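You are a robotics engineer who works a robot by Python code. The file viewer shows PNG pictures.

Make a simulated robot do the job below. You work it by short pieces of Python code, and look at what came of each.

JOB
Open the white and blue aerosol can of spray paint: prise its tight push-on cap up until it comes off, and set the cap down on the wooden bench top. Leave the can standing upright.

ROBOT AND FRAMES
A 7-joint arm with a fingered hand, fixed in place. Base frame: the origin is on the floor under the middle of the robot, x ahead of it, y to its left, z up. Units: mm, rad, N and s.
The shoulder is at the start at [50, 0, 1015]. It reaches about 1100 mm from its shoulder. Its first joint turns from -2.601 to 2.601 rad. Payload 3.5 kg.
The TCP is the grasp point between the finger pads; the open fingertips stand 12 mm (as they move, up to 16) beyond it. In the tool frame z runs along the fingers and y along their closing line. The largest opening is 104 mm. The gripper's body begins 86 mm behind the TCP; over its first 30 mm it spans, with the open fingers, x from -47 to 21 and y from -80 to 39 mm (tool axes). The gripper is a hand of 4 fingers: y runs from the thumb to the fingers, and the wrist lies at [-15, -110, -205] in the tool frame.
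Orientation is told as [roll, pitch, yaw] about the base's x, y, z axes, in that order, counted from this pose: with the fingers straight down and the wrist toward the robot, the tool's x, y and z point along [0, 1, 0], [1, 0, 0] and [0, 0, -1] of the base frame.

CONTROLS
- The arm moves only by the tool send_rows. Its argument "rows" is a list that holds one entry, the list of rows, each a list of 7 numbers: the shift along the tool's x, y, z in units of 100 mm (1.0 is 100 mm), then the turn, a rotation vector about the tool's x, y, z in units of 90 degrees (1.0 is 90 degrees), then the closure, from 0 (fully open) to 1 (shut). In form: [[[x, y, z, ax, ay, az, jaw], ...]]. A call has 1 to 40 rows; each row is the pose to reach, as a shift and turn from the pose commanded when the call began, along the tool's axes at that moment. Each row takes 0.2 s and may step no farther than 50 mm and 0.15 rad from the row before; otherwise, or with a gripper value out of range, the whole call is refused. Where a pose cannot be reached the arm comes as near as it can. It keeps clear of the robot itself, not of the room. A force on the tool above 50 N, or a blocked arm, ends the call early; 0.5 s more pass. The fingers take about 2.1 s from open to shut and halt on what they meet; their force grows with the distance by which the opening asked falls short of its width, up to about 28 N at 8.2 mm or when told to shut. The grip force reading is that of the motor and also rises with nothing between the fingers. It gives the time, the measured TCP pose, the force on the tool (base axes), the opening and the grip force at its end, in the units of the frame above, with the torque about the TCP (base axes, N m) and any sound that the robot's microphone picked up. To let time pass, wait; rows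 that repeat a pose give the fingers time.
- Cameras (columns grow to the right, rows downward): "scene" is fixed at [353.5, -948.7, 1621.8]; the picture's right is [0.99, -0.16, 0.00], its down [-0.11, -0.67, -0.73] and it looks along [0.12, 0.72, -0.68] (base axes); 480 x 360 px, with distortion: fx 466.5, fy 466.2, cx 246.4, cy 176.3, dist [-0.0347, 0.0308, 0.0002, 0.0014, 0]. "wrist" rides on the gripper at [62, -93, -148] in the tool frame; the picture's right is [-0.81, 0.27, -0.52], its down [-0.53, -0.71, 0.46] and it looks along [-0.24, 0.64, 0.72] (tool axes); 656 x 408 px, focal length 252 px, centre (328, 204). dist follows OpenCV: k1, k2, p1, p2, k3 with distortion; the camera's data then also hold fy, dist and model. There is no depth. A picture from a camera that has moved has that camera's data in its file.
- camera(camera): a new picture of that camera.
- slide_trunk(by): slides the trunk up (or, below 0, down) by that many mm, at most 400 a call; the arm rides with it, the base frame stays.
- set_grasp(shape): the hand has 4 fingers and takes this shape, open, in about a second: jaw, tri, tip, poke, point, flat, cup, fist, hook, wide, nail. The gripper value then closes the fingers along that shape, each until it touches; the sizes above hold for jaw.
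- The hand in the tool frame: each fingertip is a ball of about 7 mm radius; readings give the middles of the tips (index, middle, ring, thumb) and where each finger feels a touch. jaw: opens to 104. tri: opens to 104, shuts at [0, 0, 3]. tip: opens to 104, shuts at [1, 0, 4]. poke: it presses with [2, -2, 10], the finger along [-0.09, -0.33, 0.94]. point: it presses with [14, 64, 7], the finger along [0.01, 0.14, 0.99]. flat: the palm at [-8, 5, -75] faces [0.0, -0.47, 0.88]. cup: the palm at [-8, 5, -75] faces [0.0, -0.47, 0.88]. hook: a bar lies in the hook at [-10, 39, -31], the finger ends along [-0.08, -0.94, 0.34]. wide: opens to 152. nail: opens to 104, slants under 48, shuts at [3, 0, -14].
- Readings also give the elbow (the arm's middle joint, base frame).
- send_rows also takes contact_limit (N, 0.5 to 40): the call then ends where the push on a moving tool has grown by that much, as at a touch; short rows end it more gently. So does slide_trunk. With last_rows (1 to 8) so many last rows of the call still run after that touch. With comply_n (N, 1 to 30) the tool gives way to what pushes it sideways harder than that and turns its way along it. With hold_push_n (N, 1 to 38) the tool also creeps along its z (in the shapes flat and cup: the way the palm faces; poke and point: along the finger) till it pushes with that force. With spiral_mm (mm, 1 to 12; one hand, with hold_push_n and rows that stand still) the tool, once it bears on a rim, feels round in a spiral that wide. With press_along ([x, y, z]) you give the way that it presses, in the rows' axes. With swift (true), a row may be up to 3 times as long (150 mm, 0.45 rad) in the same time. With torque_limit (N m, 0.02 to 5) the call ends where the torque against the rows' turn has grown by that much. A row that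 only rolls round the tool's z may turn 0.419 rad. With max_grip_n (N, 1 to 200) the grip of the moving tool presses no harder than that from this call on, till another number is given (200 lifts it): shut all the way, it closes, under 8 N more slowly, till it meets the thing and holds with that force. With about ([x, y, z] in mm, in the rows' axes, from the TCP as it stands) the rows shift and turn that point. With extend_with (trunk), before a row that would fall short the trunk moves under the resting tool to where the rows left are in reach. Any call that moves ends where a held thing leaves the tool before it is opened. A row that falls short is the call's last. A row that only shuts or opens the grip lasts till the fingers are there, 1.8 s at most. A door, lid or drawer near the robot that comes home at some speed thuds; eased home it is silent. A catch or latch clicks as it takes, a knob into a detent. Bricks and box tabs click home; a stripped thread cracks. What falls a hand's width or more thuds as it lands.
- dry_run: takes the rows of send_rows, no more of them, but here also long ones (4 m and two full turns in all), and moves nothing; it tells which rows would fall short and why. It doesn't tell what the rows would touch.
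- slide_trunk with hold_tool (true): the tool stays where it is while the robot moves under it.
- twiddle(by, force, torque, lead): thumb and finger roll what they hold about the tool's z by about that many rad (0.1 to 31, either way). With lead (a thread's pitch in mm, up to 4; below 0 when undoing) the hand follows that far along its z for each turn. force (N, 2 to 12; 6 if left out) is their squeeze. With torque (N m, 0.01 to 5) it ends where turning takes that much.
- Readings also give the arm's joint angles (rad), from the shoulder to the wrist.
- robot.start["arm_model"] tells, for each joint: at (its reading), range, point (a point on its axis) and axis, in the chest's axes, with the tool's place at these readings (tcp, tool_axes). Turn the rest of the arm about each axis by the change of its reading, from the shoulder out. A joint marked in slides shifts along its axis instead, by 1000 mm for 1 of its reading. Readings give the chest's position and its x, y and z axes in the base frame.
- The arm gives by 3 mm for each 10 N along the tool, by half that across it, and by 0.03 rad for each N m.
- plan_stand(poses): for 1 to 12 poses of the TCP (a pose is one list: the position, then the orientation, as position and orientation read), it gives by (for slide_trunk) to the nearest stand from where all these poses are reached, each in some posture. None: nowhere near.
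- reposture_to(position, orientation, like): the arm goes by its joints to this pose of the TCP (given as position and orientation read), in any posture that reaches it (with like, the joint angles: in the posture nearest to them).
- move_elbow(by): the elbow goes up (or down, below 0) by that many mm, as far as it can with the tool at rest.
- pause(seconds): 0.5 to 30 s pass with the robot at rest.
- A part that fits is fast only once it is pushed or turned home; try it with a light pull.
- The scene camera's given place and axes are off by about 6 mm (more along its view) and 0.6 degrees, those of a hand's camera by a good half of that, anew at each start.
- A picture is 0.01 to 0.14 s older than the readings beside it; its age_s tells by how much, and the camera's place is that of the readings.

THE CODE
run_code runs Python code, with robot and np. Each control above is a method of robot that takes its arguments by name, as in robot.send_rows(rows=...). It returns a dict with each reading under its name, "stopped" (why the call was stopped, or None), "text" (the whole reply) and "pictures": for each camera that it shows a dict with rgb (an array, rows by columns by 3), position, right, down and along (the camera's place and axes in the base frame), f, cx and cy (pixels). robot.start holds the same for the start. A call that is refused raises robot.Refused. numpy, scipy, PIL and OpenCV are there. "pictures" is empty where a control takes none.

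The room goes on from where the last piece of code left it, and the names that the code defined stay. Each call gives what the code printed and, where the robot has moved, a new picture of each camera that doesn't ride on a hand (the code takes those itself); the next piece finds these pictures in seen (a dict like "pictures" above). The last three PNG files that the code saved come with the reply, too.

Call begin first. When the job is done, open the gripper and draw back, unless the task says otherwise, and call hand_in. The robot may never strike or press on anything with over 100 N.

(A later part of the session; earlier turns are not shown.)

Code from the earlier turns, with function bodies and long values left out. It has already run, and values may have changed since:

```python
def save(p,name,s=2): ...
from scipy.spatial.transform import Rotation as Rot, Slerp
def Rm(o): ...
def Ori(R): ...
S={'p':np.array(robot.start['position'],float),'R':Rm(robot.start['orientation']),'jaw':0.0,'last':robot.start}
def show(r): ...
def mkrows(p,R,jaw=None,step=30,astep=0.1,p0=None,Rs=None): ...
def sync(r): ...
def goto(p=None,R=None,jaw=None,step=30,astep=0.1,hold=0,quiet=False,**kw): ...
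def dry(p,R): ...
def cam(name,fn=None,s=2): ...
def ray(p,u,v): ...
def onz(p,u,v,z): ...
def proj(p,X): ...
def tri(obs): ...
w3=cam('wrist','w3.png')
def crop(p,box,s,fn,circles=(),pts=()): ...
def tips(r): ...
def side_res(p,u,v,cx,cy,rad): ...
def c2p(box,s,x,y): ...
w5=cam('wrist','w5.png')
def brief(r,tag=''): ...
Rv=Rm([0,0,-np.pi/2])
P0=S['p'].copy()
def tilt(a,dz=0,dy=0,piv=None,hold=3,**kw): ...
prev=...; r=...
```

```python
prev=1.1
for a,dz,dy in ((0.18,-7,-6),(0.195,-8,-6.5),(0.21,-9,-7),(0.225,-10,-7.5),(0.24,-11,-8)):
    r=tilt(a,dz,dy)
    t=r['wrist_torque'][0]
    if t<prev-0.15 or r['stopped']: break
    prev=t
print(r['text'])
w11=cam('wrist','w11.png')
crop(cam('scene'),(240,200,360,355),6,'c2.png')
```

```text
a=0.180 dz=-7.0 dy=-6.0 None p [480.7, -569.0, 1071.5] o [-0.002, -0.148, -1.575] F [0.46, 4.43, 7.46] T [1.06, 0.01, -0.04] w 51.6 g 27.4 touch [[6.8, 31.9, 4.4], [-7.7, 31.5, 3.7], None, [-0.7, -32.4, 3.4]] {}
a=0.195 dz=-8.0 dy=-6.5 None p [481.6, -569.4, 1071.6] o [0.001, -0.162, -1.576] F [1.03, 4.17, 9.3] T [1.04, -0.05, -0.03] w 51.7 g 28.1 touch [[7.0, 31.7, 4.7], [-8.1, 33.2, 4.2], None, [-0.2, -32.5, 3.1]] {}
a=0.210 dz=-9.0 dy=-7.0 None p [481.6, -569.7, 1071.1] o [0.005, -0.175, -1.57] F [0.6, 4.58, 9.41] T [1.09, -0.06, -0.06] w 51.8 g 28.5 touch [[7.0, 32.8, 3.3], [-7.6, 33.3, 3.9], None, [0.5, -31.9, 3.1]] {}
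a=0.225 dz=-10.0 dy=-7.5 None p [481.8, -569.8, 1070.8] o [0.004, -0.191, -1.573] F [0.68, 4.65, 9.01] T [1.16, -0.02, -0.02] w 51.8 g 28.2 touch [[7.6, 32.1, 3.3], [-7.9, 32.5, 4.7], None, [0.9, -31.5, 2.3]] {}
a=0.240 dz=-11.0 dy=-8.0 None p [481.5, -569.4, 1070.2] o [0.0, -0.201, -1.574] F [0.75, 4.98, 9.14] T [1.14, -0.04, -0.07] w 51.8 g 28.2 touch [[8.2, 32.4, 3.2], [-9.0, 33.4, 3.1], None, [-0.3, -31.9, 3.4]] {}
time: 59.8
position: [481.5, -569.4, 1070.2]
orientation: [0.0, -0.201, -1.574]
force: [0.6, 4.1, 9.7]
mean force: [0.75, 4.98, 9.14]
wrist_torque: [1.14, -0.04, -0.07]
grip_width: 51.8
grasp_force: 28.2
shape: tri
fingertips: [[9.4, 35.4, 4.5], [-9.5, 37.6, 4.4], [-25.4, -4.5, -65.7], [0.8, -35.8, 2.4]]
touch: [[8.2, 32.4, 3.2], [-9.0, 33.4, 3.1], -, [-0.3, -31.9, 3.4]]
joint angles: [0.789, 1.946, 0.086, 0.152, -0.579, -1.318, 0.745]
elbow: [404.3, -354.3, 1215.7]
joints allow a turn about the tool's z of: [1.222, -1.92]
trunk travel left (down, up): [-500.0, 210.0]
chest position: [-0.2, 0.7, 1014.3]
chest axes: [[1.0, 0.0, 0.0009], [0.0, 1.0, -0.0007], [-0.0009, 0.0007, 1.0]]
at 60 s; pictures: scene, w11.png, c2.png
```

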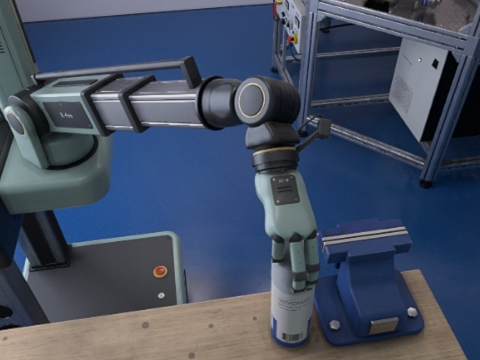

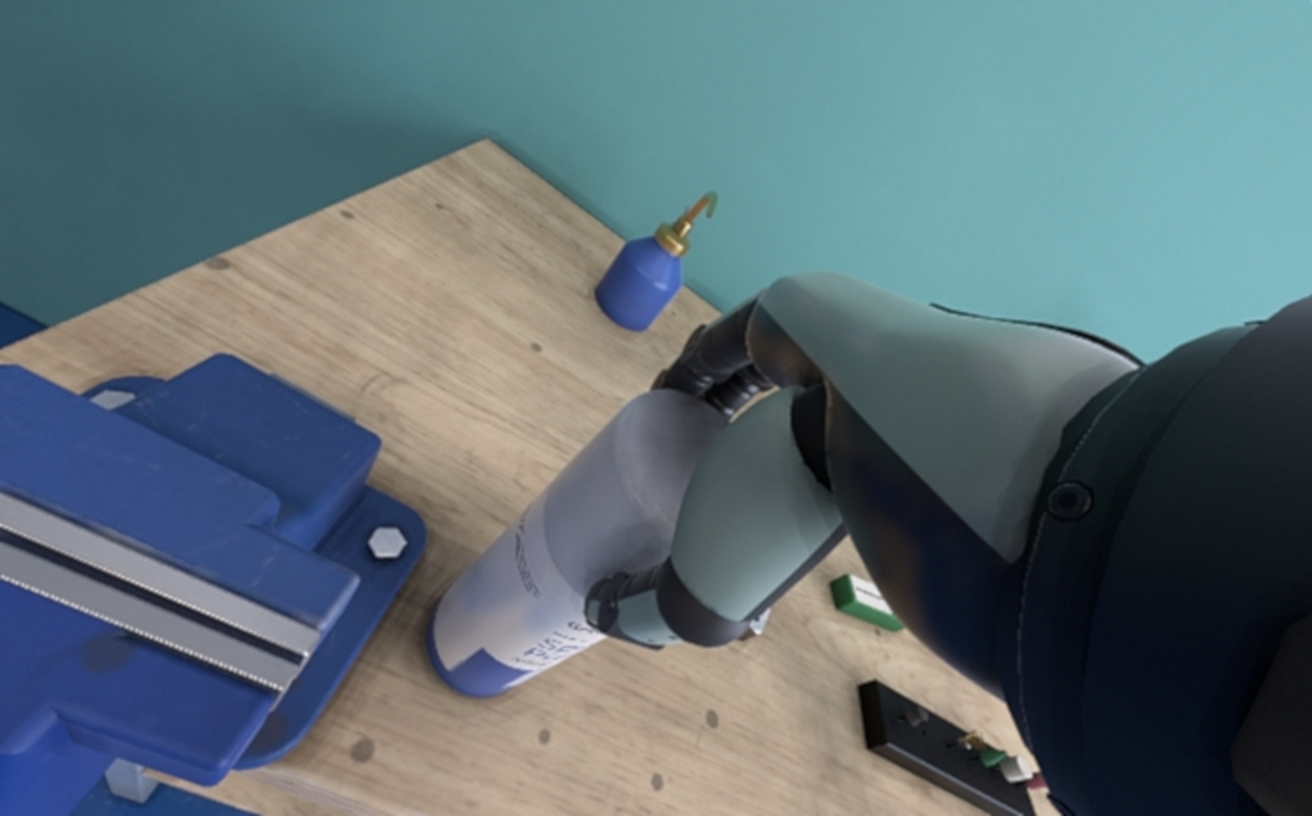

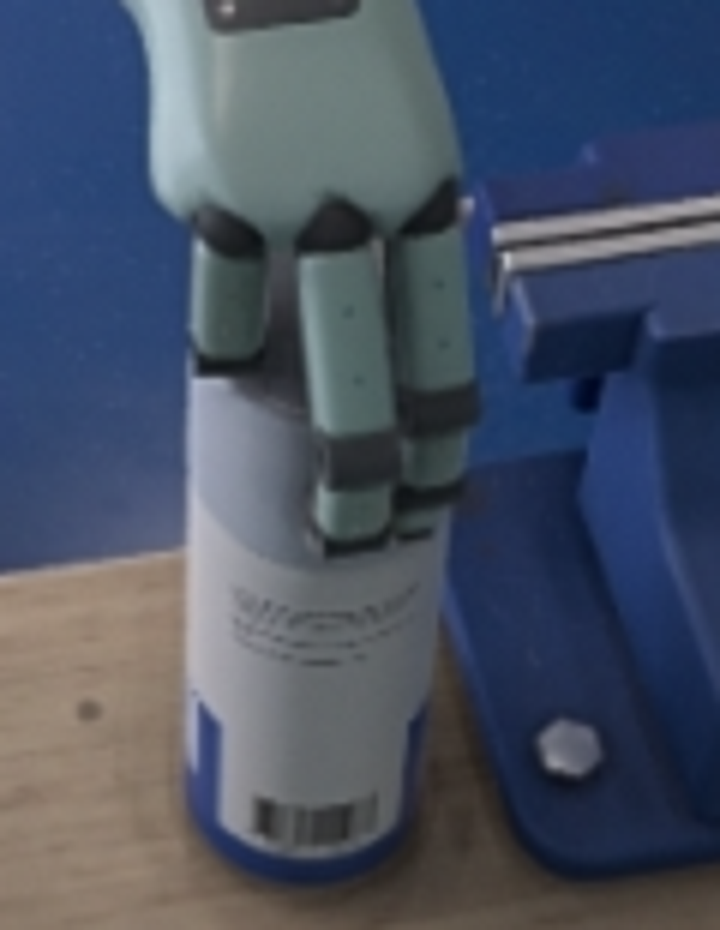

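```python
for a,dz,dy in ((0.20,-8,-8),(0.16,-5.5,-8),(0.13,-3,-8),(0.11,-1.5,-7.5)):
    r=tilt(a,dz,dy)
w12=cam('wrist','w12.png')
crop(cam('scene'),(240,200,360,355),6,'c2.png')
```

```text
a=0.200 dz=-8.0 dy=-8.0 None p [481.8, -572.1, 1070.6] o [0.001, -0.175, -1.577] F [0.72, 3.48, 5.76] T [0.82, 0.02, -0.03] w 51.9 g 27.9 touch [[8.0, 31.8, 3.8], [-9.2, 33.0, 4.3], None, [-1.2, -31.7, 3.2]] {}
a=0.160 dz=-5.5 dy=-8.0 None p [481.5, -573.0, 1070.5] o [0.004, -0.146, -1.572] F [0.51, 1.62, 1.65] T [0.44, -0.01, -0.04] w 51.9 g 27.8 touch [[8.2, 30.1, 3.8], [-8.7, 32.1, 2.6], None, [0.5, -32.2, 3.1]] {}
a=0.130 dz=-3.0 dy=-8.0 None p [481.7, -574.3, 1070.0] o [-0.004, -0.124, -1.573] F [0.29, 0.88, -1.14] T [0.24, -0.03, 0.01] w 51.4 g 28.3 touch [[8.6, 31.4, 4.1], [-8.3, 32.3, 2.9], None, [0.2, -32.3, 3.5]] {}
a=0.110 dz=-1.5 dy=-7.5 None p [481.3, -574.3, 1070.2] o [0.001, -0.106, -1.573] F [0.77, 0.35, -1.05] T [0.17, -0.03, -0.01] w 51.4 g 27.4 touch [[7.2, 31.3, 4.2], [-8.2, 31.7, 2.8], None, [-0.1, -31.5, 2.7]] {}
at 65 s; pictures: scene, w12.png, c2.png
```

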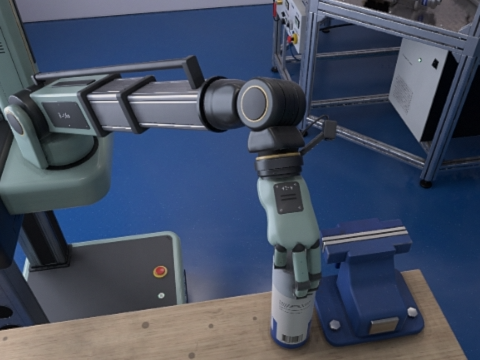

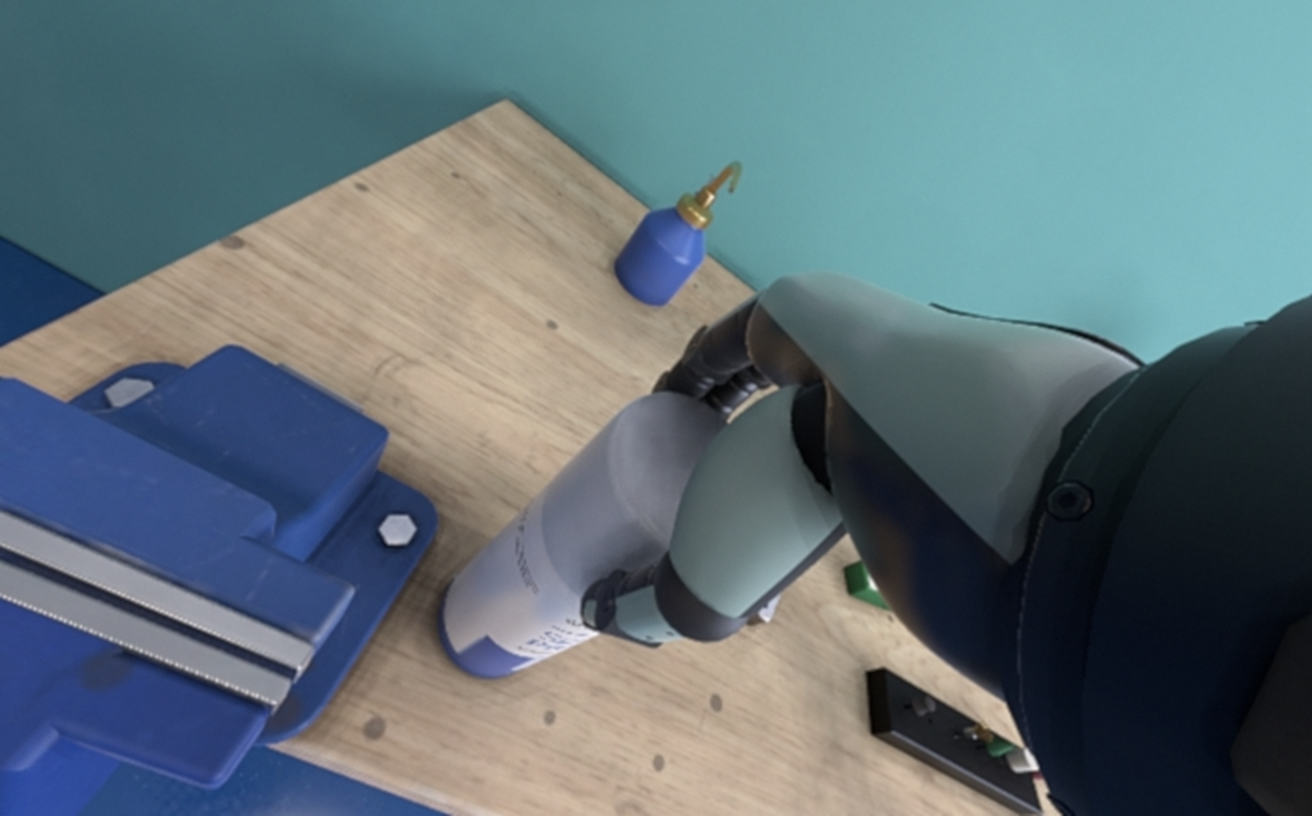

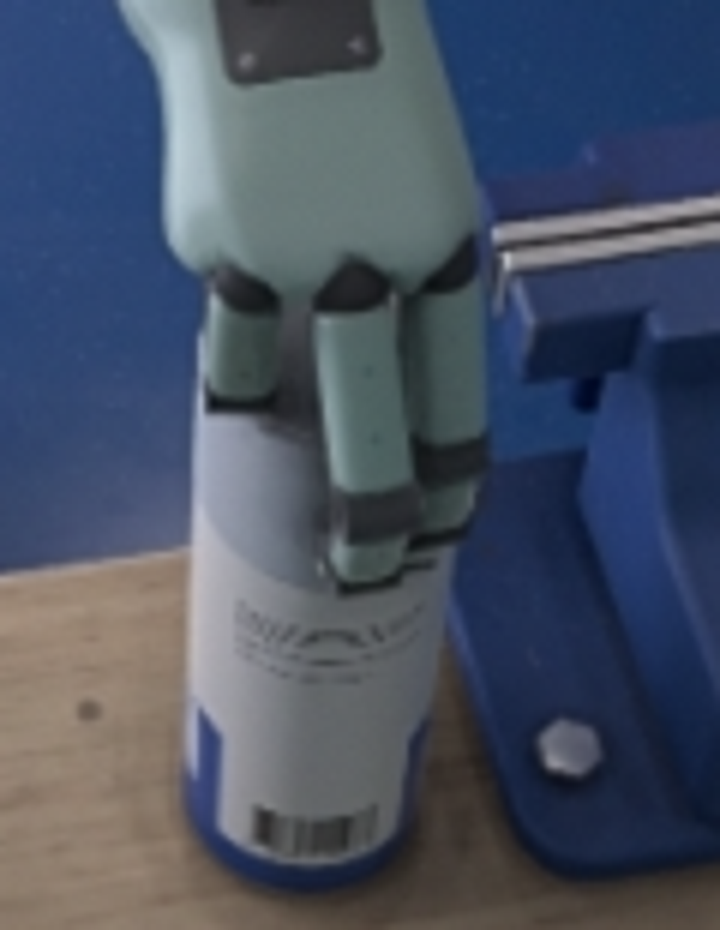

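```python
r=tilt(0.10,-1.5,-8)
r=goto(jaw=0.42,hold=3,quiet=True); brief(r)
r=goto(jaw=0.3,hold=3,quiet=True); brief(r)
r=goto(jaw=0.0,hold=3,quiet=True); brief(r)
r=goto([481,-574,1160],Rv,step=15,quiet=True); brief(r)
s1=cam('scene'); crop(s1,(240,200,440,355),6,'c2.png')
dry([380,-640,1150],Rm([0,0,0]))
dry([380,-660,1060],Rm([0,-0.5,0]))
dry([380,-560,1100],Rm([0,0,0.3]))
```

```text
a=0.100 dz=-1.5 dy=-8.0 None p [482.7, -576.3, 1069.5] o [0.004, -0.097, -1.575] F [0.2, 0.04, -1.27] T [0.08, 0.0, 0.03] w 51.4 g 28.0 touch [[7.9, 30.7, 3.8], [-7.6, 33.5, 2.8], None, [-0.1, -32.1, 2.4]] {}
 None p [482.0, -576.0, 1071.0] o [0.004, -0.101, -1.574] F [0.2, -0.69, -0.56] T [0.02, -0.01, 0.0] w 61.1 g 2.3 touch [[6.5, 33.1, 3.1], [-7.3, 33.5, 3.8], None, [0.5, -30.7, 3.6]] {}
 None p [481.9, -575.8, 1070.8] o [0.002, -0.101, -1.574] F [0.37, -0.53, 0.25] T [0.0, -0.04, -0.02] w 75.3 g 0.0 touch None {}
 None p [481.9, -575.8, 1070.8] o [0.002, -0.101, -1.574] F [-0.07, -0.06, 0.07] T [-0.01, 0.03, 0.02] w 98.2 g 0.1 touch None {}
 None p [480.7, -573.8, 1159.9] o [-0.002, 0.003, -1.573] F [0.0, -0.8, -0.4] T [0.03, -0.02, -0.03] w 98.2 g 0.2 touch None {}
every row is in reach
fingertips at the last pose, as now bent (base frame): [[439.0, -631.0, 1147.0], [440.0, -648.0, 1146.0], [374.0, -665.0, 1206.0], [321.0, -640.0, 1149.0]]
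every row is in reach
fingertips at the last pose, as now bent (base frame): [[433.0, -651.0, 1086.0], [435.0, -668.0, 1085.0], [348.0, -685.0, 1106.0], [329.0, -660.0, 1031.0]]
would fall short: row 13, 14 (row 13: the arm would meet the robot's body; short by 7.0 mm and 0.105 rad; no clear posture reaches the last pose from here; it does with the tool turned by [-0.244, -0.471, 0.0] rad about the base axes; with extend_with the robot looks for a place from which the rows are in reach)
fingertips at the last pose, as now bent (base frame): [[434.0, -534.0, 1097.0], [440.0, -550.0, 1096.0], [382.0, -586.0, 1156.0], [324.0, -578.0, 1099.0]]
at 77 s; pictures: scene, c2.png
```

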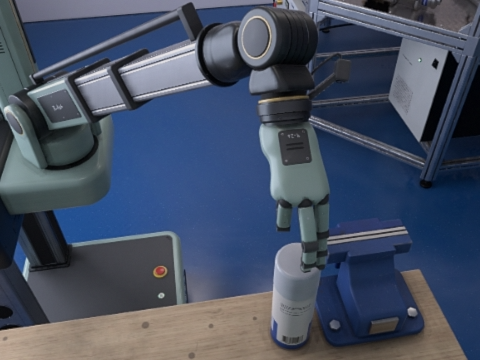

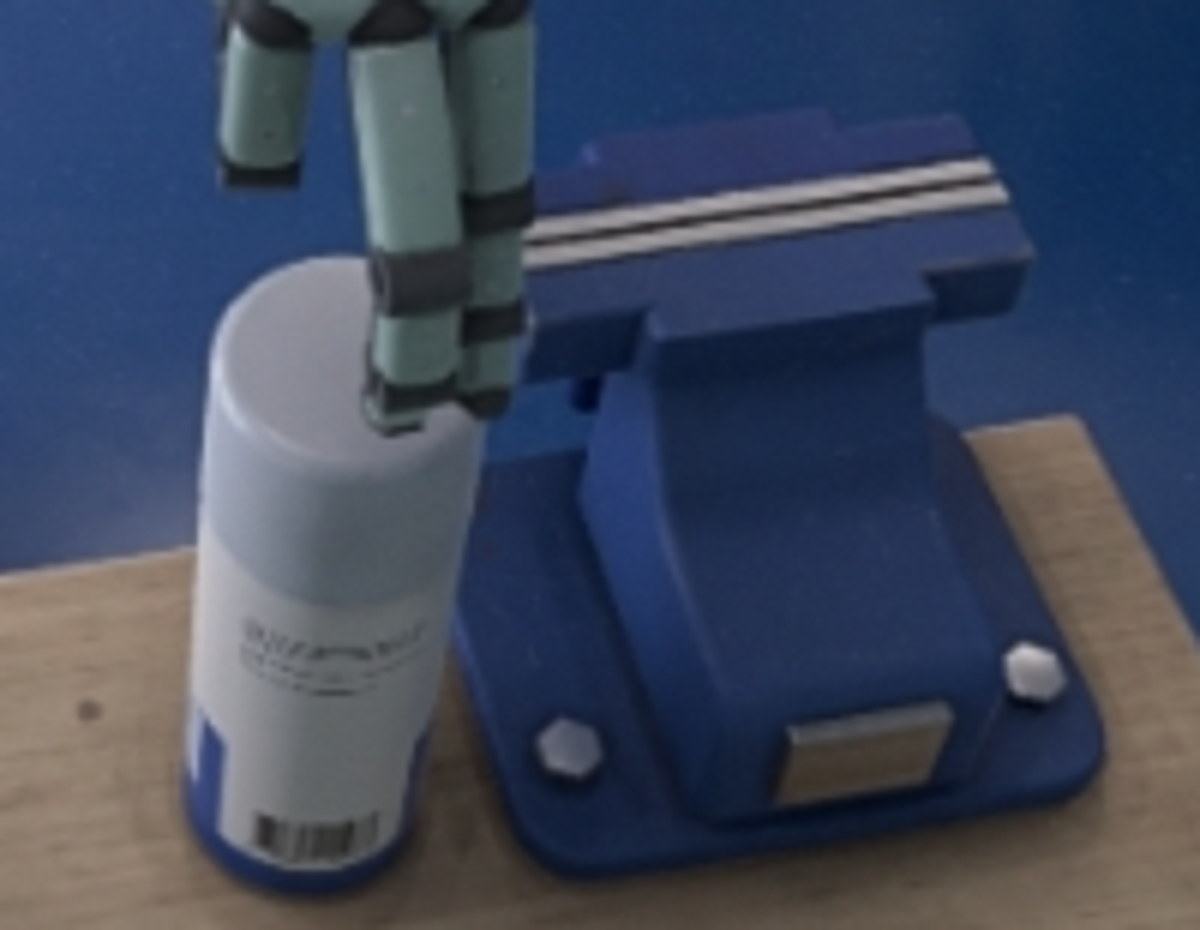

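```python
r=goto([370,-670,1160],Rm([0,0,0]),quiet=True); show(r)
w13=cam('wrist','w13.png')
r=goto([360,-680,1000],quiet=True); show(r)
w14=cam('wrist','w14.png')
```

```text
{'stopped': None, 'time': 80.7, 'position': [370.9, -667.9, 1160.1], 'orientation': [-0.001, -0.005, -0.024], 'force': [-0.7, 0.8, -0.4], 'wrist_torque': [0.01, 0.0, 0.02], 'grip_width': 98.2, 'grasp_force': 0.1, 'joint angles': [1.269, 2.03, 0.166, 0.227, 0.62, -1.749, -1.042]}
    {'fingertips': [[8.5, 57.1, 3.2], [-8.3, 59.0, 3.7], [-24.1, -6.9, -55.3], [-0.1, -59.7, 1.2]], "joints allow a turn about the tool's z of": [2.618, 0.0]}
{'stopped': None, 'time': 82.4, 'position': [361.0, -679.8, 999.7], 'orientation': [-0.001, -0.004, -0.029], 'force': [0.1, 0.3, -0.3], 'wrist_torque': [-0.01, 0.01, -0.01], 'grip_width': 98.2, 'grasp_force': 0.2, 'joint angles': [1.286, 1.829, 0.143, 0.201, 0.613, -1.595, -1.169]}
    {'fingertips': [[8.5, 57.1, 3.2], [-8.3, 59.0, 3.7], [-24.1, -6.9, -55.3], [-0.1, -59.7, 1.2]], "joints allow a turn about the tool's z of": [2.967, 0.0]}
at 82 s; pictures: scene, w13.png, w14.png
```

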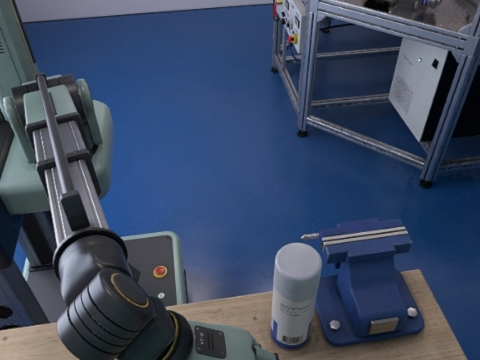

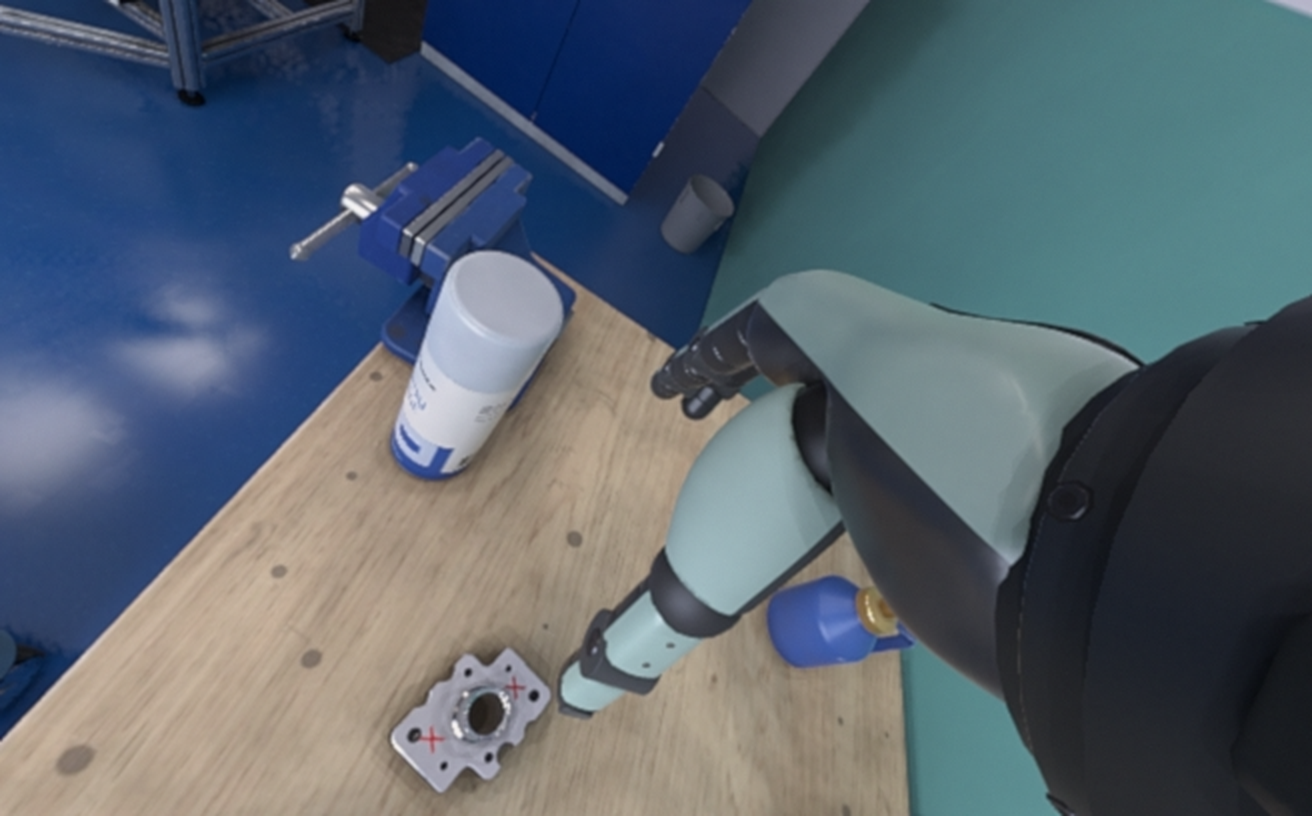

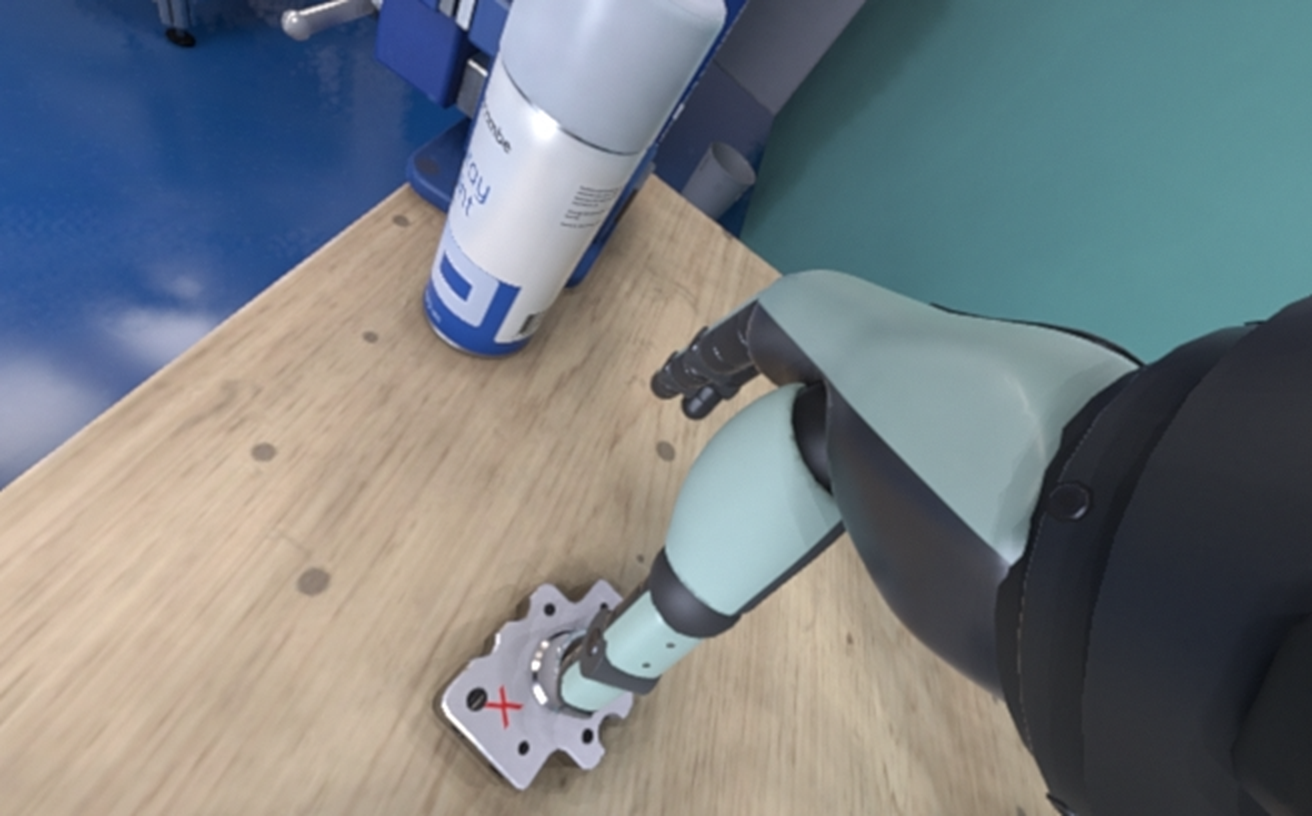

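```python
print(S['last']['text'])
crop(w14,(190,0,380,190),6,'c1.png')
crop(w3,(0,30,230,250),5,'c2.png')
crop(w5,(0,140,260,380),5,'c3.png')
```

```text
time: 82.4
position: [361.0, -679.8, 999.7]
orientation: [-0.001, -0.004, -0.029]
force: [0.1, 0.3, -0.3]
wrist_torque: [-0.01, 0.01, -0.01]
grip_width: 98.2
grasp_force: 0.2
shape: tri
fingertips: [[8.5, 57.1, 3.2], [-8.3, 59.0, 3.7], [-24.1, -6.9, -55.3], [-0.1, -59.7, 1.2]]
joint angles: [1.286, 1.829, 0.143, 0.201, 0.613, -1.595, -1.169]
elbow: [225.9, -598.3, 1177.0]
joints allow a turn about the tool's z of: [2.967, 0.0]
trunk travel left (down, up): [-500.0, 210.0]
chest position: [-0.9, 0.5, 1014.9]
chest axes: [[1.0, 0.0, 0.0008], [0.0, 1.0, 0.0006], [-0.0008, -0.0006, 1.0]]
at 82 s; pictures: c1.png, c2.png, c3.png
```

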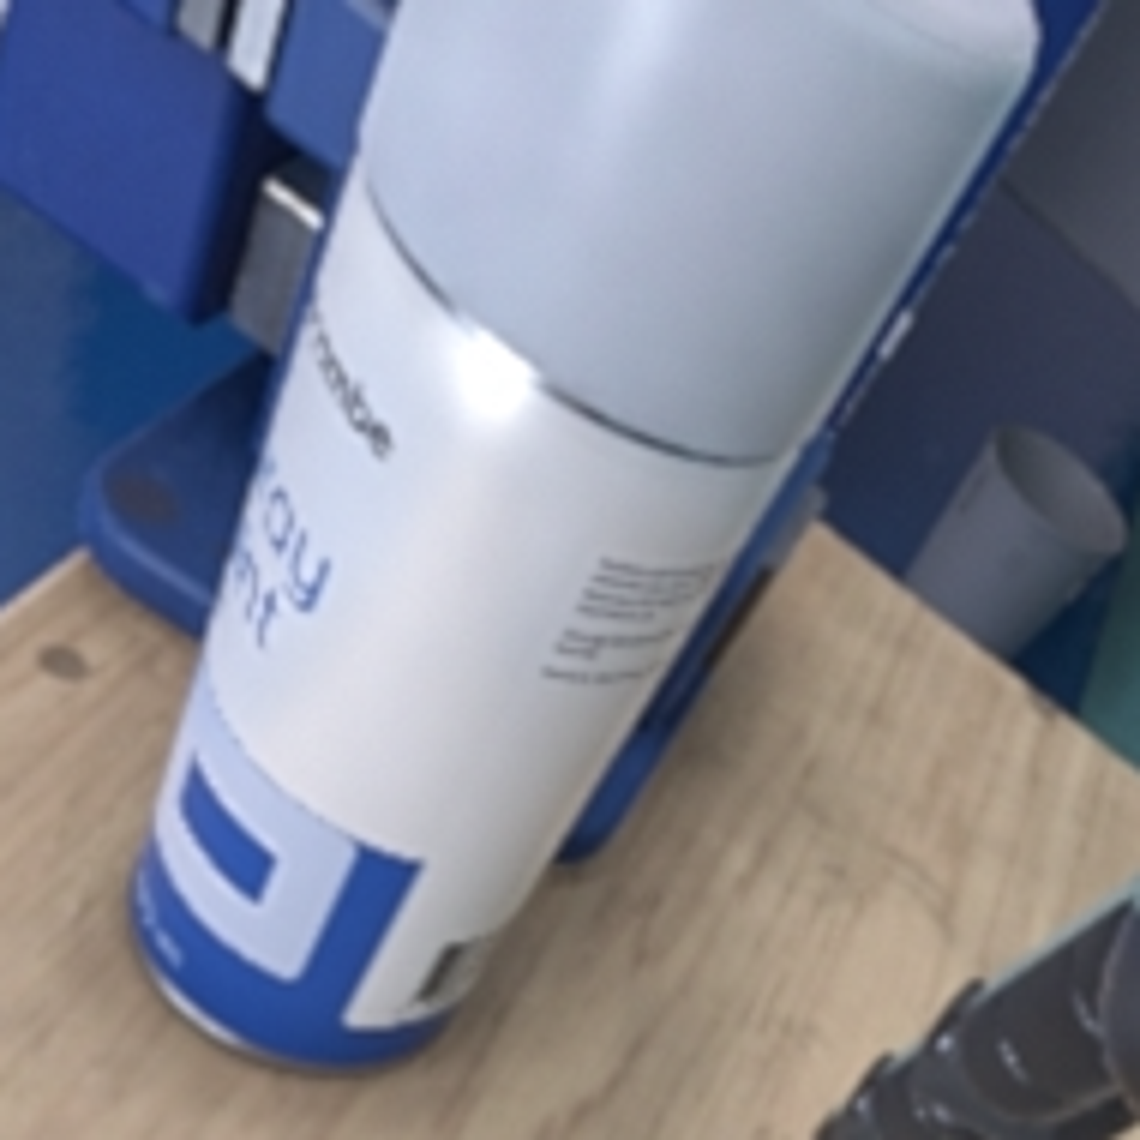

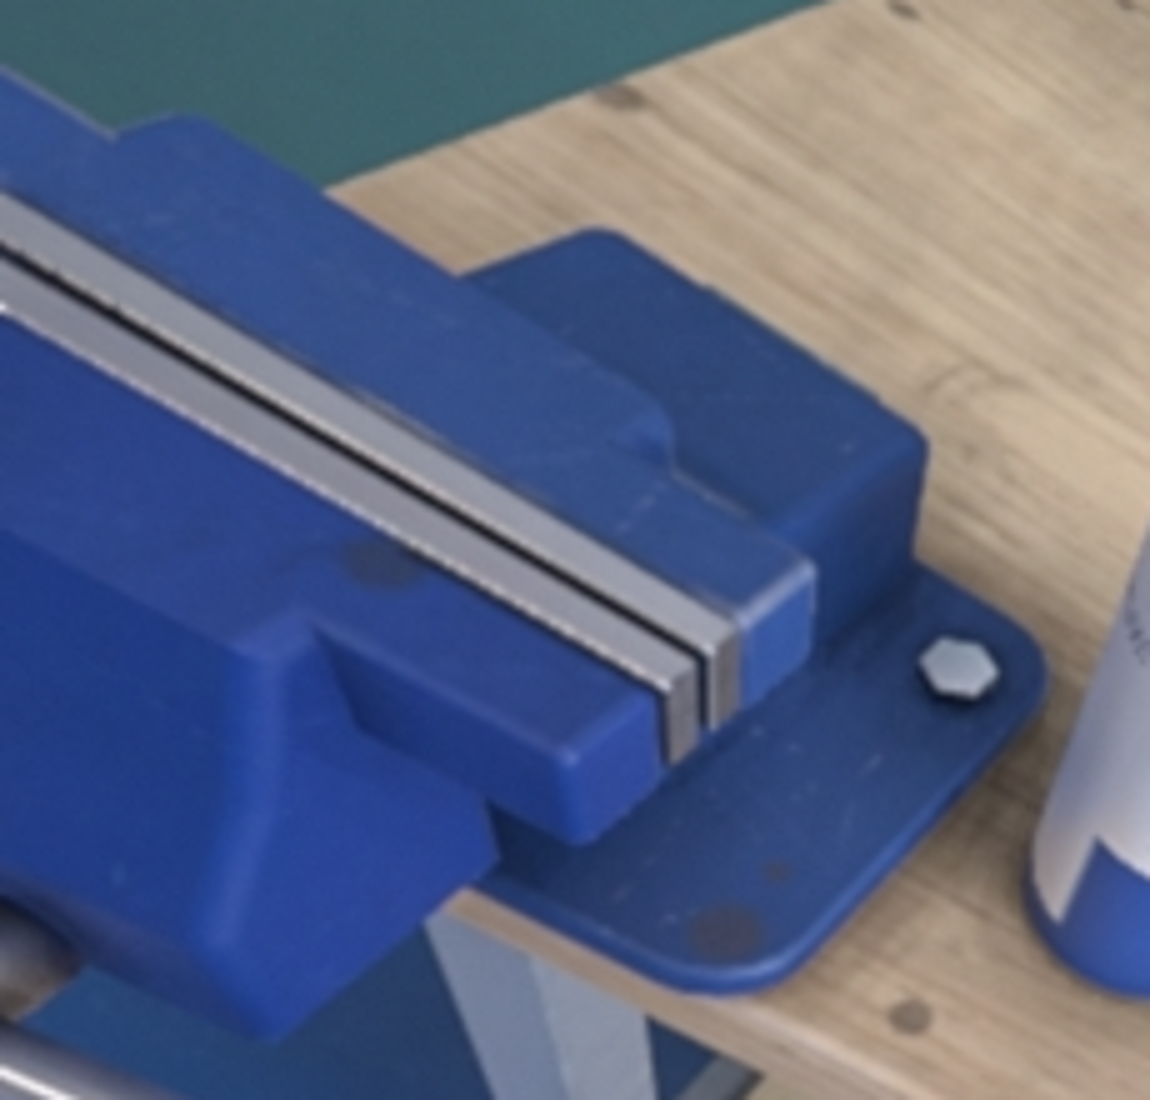

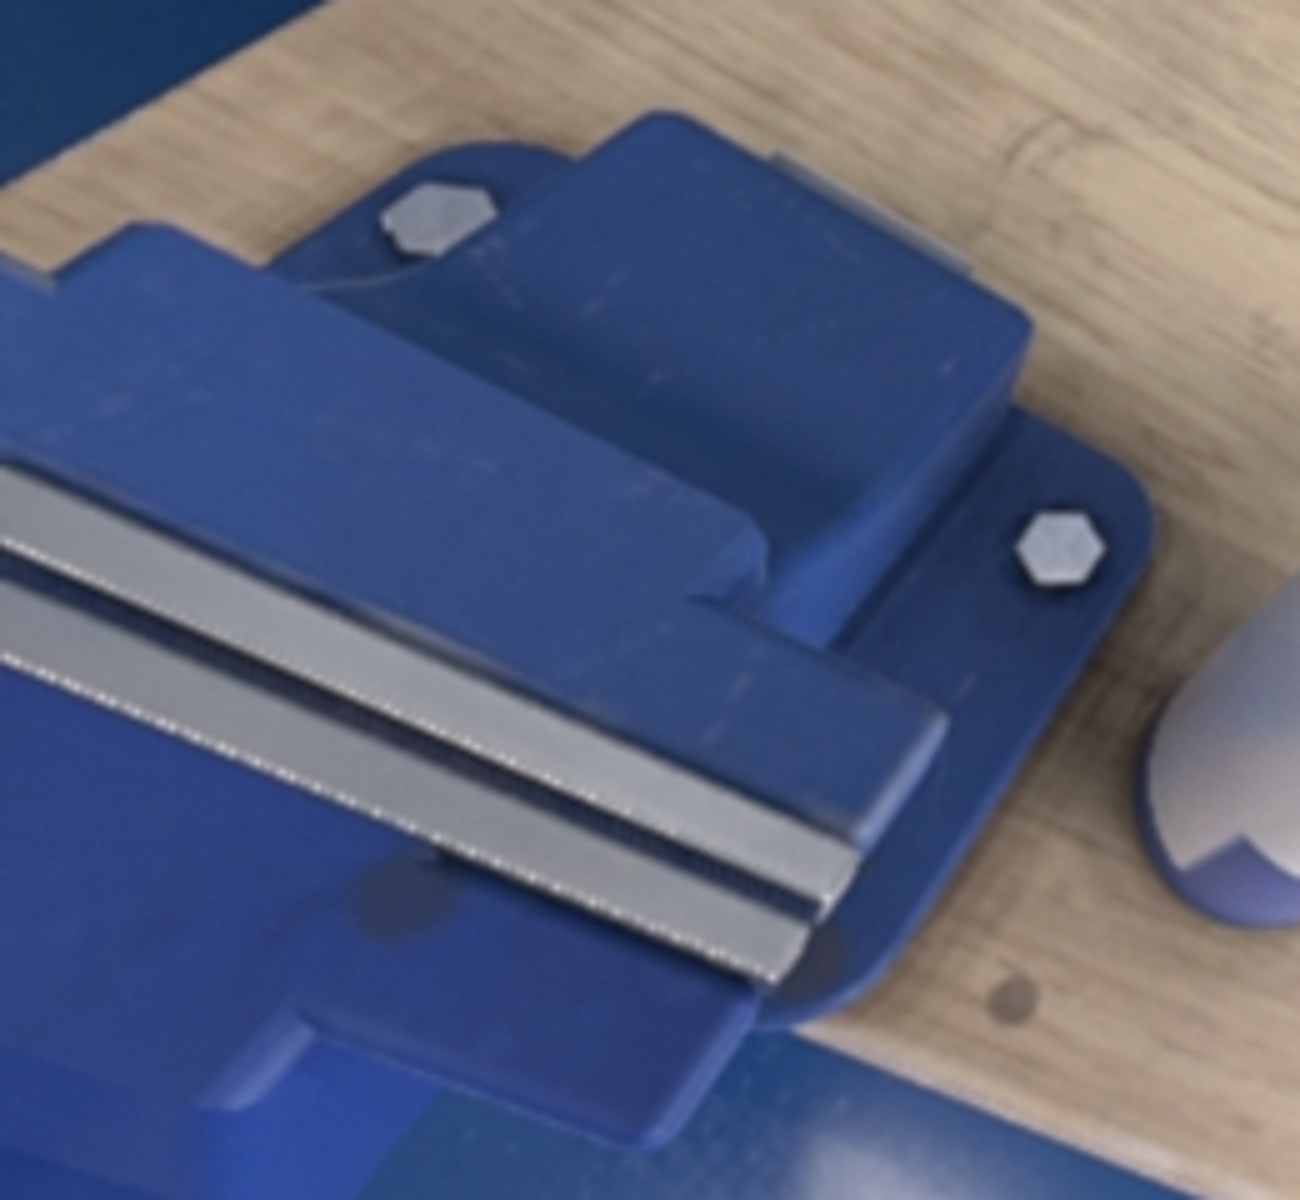

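```python
A=lambda x,y:(w3,*c2p((0,30),5,x,y)); B=lambda x,y:(w5,*c2p((0,140),5,x,y))
for n,a,b in [('bolt',(958,667),(1060,549)),('jaw rear corner',(812,562),(945,716)),('jaw front corner',(570,757),(648,1138)),('plate front jaw',(672,686),(772,982)),('anvil corner',(925,440),(1030,325)),('knot',(910,1017),(1012,998)),('spot',(725,932),(812,965)),('neck corner',(668,425),(760,535))]:
    print(n,tri([A(*a),B(*b)]))
for x,y in [(1150,540),(1090,660),(1000,800),(910,940)]: print(onz(*B(x,y),915))
for x,y in [(1035,720),(930,830),(810,950)]: print(onz(*A(x,y),912))
print('bench edge',onz(*B(1100,1140),903),onz(w13,100/2,645/2,903))
sync(S['last'])
for o in ([0,0,-0.3],[0,-0.25,-0.3],[0,-0.25,0],[0,0,-0.5],[0,0,np.pi-0.01],[0,0.25,np.pi-0.01]):
    print(o, robot.plan_stand(poses=[[500,-560,1072]+o])['text'])
```

```text
bolt (array([ 556.60139103, -587.71926253,  924.01495389]), [array([-0.3,  0. ]), array([ 0.3, -0.1])])
jaw rear corner (array([ 552.86460228, -522.47275956, 1027.02212179]), [array([-0.5, -0. ]), array([ 0.5, -0.2])])
jaw front corner (array([ 553.29528582, -473.08364647, 1025.91409024]), [array([-1.1, -0. ]), array([ 1.4, -0.5])])
plate front jaw (array([ 551.60661471, -489.61921241, 1027.45487571]), [array([-1.3, -0. ]), array([ 1.6, -0.5])])
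anvil corner (array([ 584.81912151, -609.01490367,  968.03149827]), [array([-0.4,  0. ]), array([ 0.4, -0.1])])
knot (array([ 514.76707125, -510.00494029,  900.9694034 ]), [array([-0.4,  0.1]), array([ 0.4, -0.2])])
spot (array([ 551.54313455, -500.22963272,  921.70018229]), [array([ 0.1, -0. ]), array([-0.2,  0.1])])
neck corner (array([ 585.82840664, -533.59615185, 1023.2409078 ]), [array([-0.6, -0.1]), array([ 0.7, -0.1])])
[ 541.11907253 -602.85292028  915.        ]
[ 538.1268787  -571.88851181  915.        ]
[ 538.54510111 -538.82345774  915.        ]
[ 538.90447443 -510.41106746  915.        ]
[ 536.61028395 -594.06817163  912.        ]
[ 537.29484156 -550.03985439  912.        ]
[ 538.78684809 -509.06904195  912.        ]
bench edge [ 486.05488635 -493.46099809  903.        ] [ 285.55847759 -496.58593145  903.        ]
[0, 0, -0.3] by: 0.0
[0, -0.25, -0.3] by: 0.0
[0, -0.25, 0] by: 0.0
[0, 0, -0.5] by: 0.0
[0, 0, 3.1315926535897933] by: None
[0, 0.25, 3.1315926535897933] by: 200.0
at 82 s; pictures: scene
```

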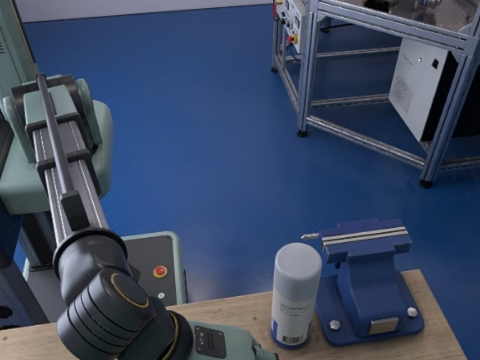

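```python
r=goto([360,-680,1160],Rm([0,0,-0.15]),quiet=True); brief(r)
Rg=Rm([0,-0.2,-0.05])
dry([470,-576,1150],Rg)
r=goto([468,-576,1150],Rg,hold=2,quiet=True); show(r)
w15=cam('wrist','w15.png')
C=[(485,-576,1099,32),(485,-576,1048,32),(485,-576,903,32)]
crop(w15,(180,150,420,408),4,'c1.png',C)
crop(w14,(190,0,380,190),5,'c2.png',C)
```

```text
None p [362.0, -680.0, 1159.7] o [0.001, 0.003, -0.143] F [-0.3, -0.4, 0.2] T [0.03, 0.0, 0.0] w 98.2 g 0.1 touch None {}
every row is in reach
fingertips at the last pose, as now bent (base frame): [[530.0, -568.0, 1159.0], [530.0, -585.0, 1158.0], [453.0, -598.0, 1204.0], [413.0, -571.0, 1138.0]]
{'stopped': None, 'time': 86.6, 'position': [469.4, -573.4, 1148.7], 'orientation': [0.0, -0.195, -0.046], 'force': [-0.5, -0.3, 0.8], 'wrist_torque': [-0.01, -0.02, -0.01], 'grip_width': 98.2, 'grasp_force': 0.1, 'joint angles': [1.133, 2.028, 0.131, 0.185, 0.719, -1.553, -0.918]}
    {'mean force': [0.19, 0.26, -0.15], 'fingertips': [[8.5, 57.1, 3.2], [-8.3, 59.0, 3.7], [-24.1, -6.9, -55.3], [-0.1, -59.7, 1.2]], "joints allow a turn about the tool's z of": [2.443, -0.175]}
at 87 s; pictures: scene, w15.png, c1.png, c2.png
```

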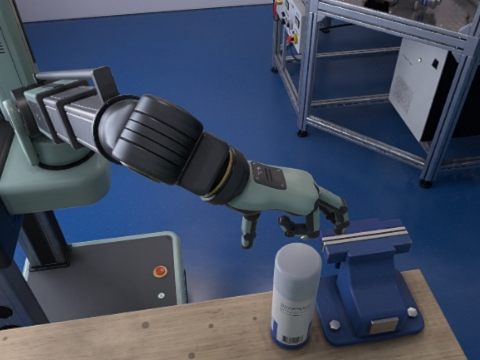

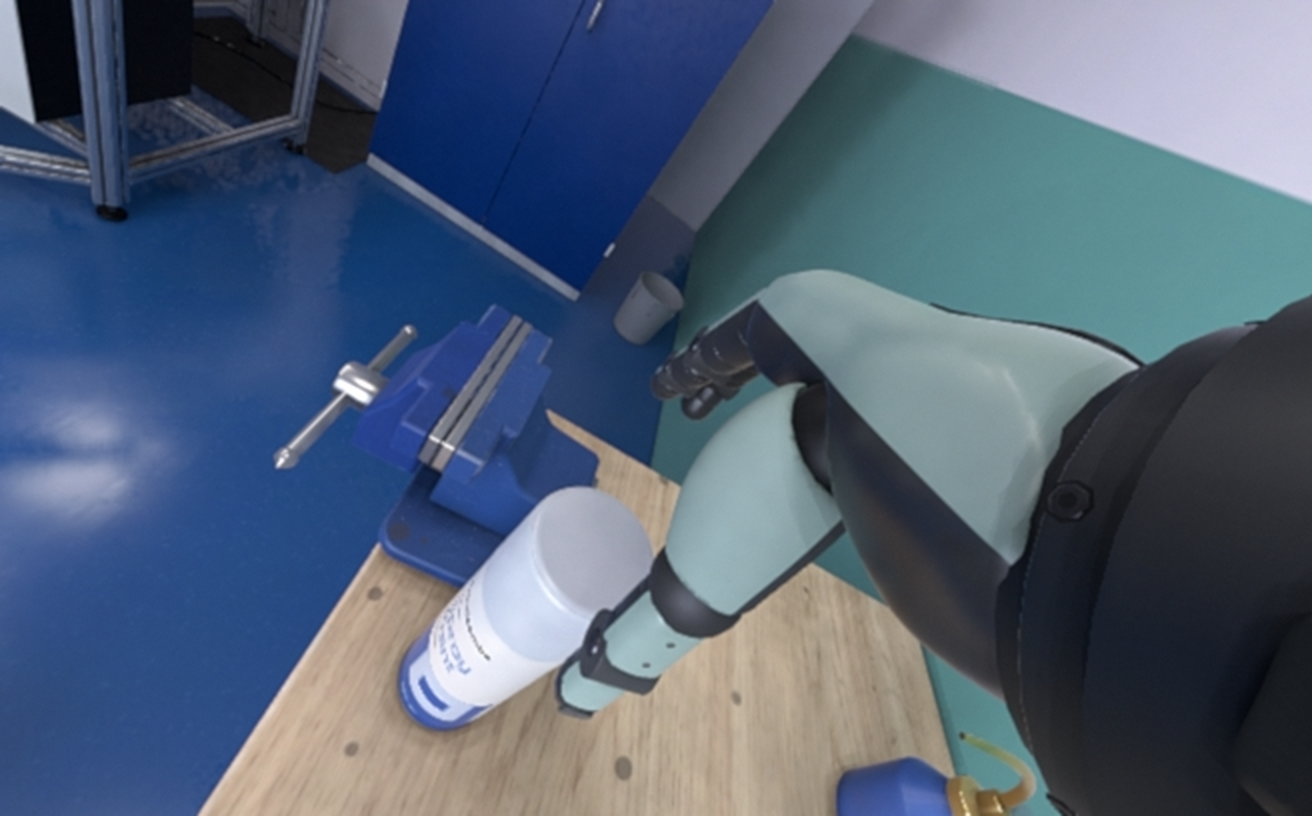

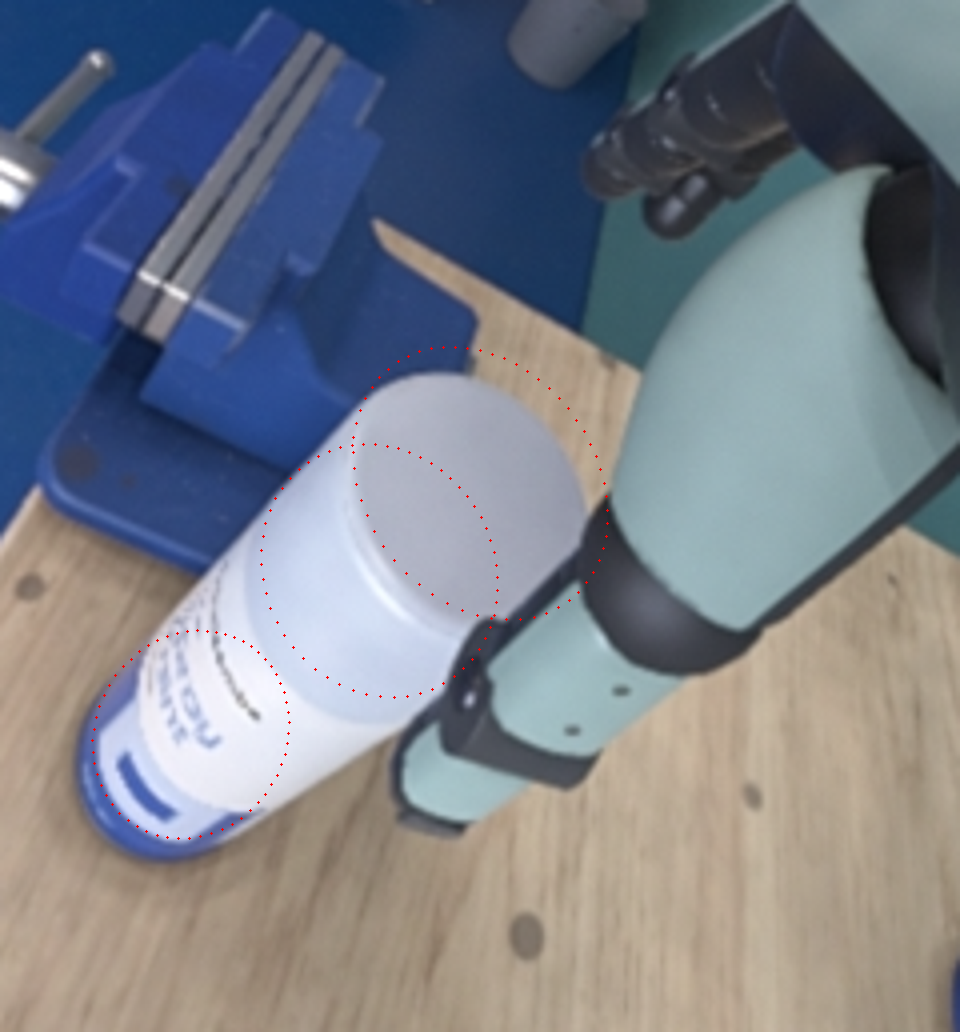

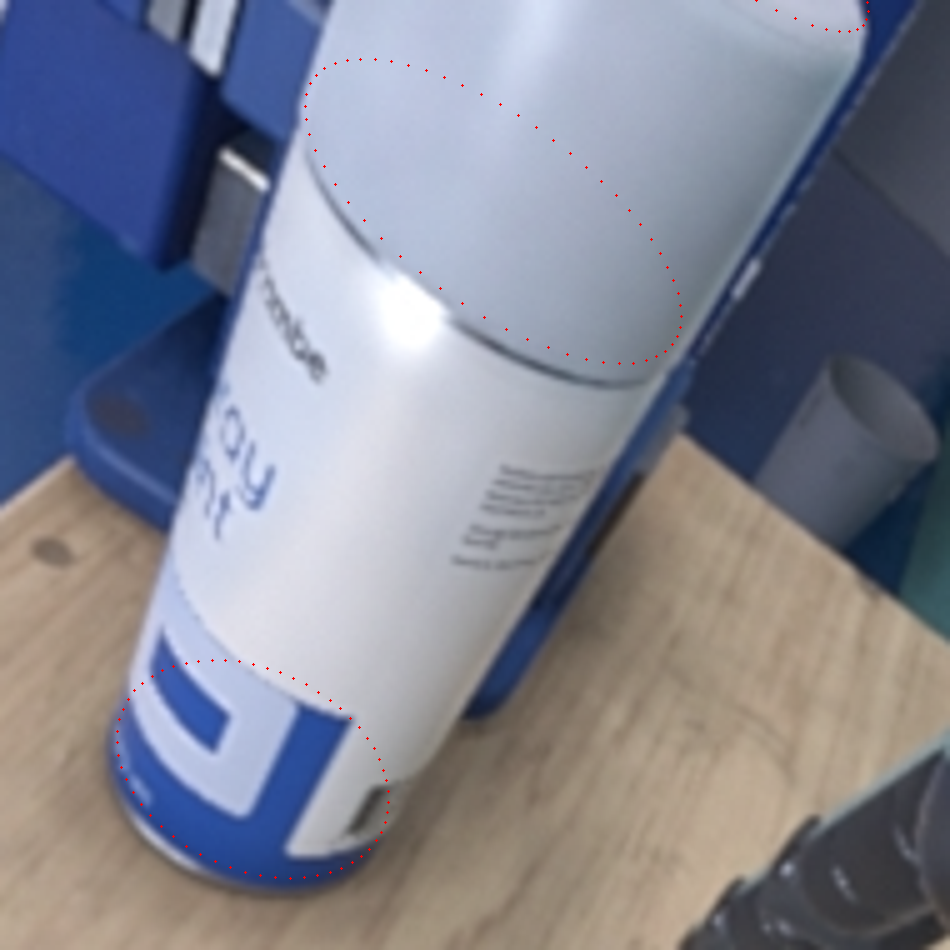

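```python
r=goto([479.5,-579,1135],quiet=True); brief(r)
r=goto([479.5,-579,1076],step=10,contact_limit=4,hold=2,quiet=True); brief(r)
r=goto(jaw=0.22,hold=2,quiet=True); brief(r)
r=goto(jaw=1.0,hold=8,max_grip_n=5,quiet=True); brief(r); print(r['fingertips'])
w16=cam('wrist','w16.png')
crop(cam('scene'),(240,200,360,355),6,'c2.png')
```

```text
None p [481.7, -576.8, 1135.9] o [0.002, -0.195, -0.046] F [0.5, -0.8, -0.2] T [0.02, -0.02, 0.03] w 98.2 g 0.1 touch None {}
 None p [482.4, -578.3, 1076.5] o [0.002, -0.195, -0.046] F [0.33, -0.31, -0.11] T [-0.04, 0.0, 0.0] w 98.2 g 0.1 touch None {}
 None p [482.4, -578.3, 1076.6] o [0.002, -0.195, -0.046] F [-0.11, 0.06, 0.1] T [0.03, 0.01, 0.03] w 82.8 g 0.1 touch None {}
 None p [482.5, -578.2, 1076.5] o [0.002, -0.195, -0.046] F [0.36, 0.07, 0.03] T [-0.02, 0.02, -0.03] w 61.7 g 5.0 touch [[6.6, 30.4, 2.4], [-8.2, 30.9, 3.1], None, [0.2, -34.6, 4.2]] {}
[[8.2, 35.4, 4.1], [-8.7, 36.4, 4.1], [-26.0, -5.6, -64.1], [0.7, -41.4, 3.7]]
at 94 s; pictures: scene, w16.png, c2.png
```

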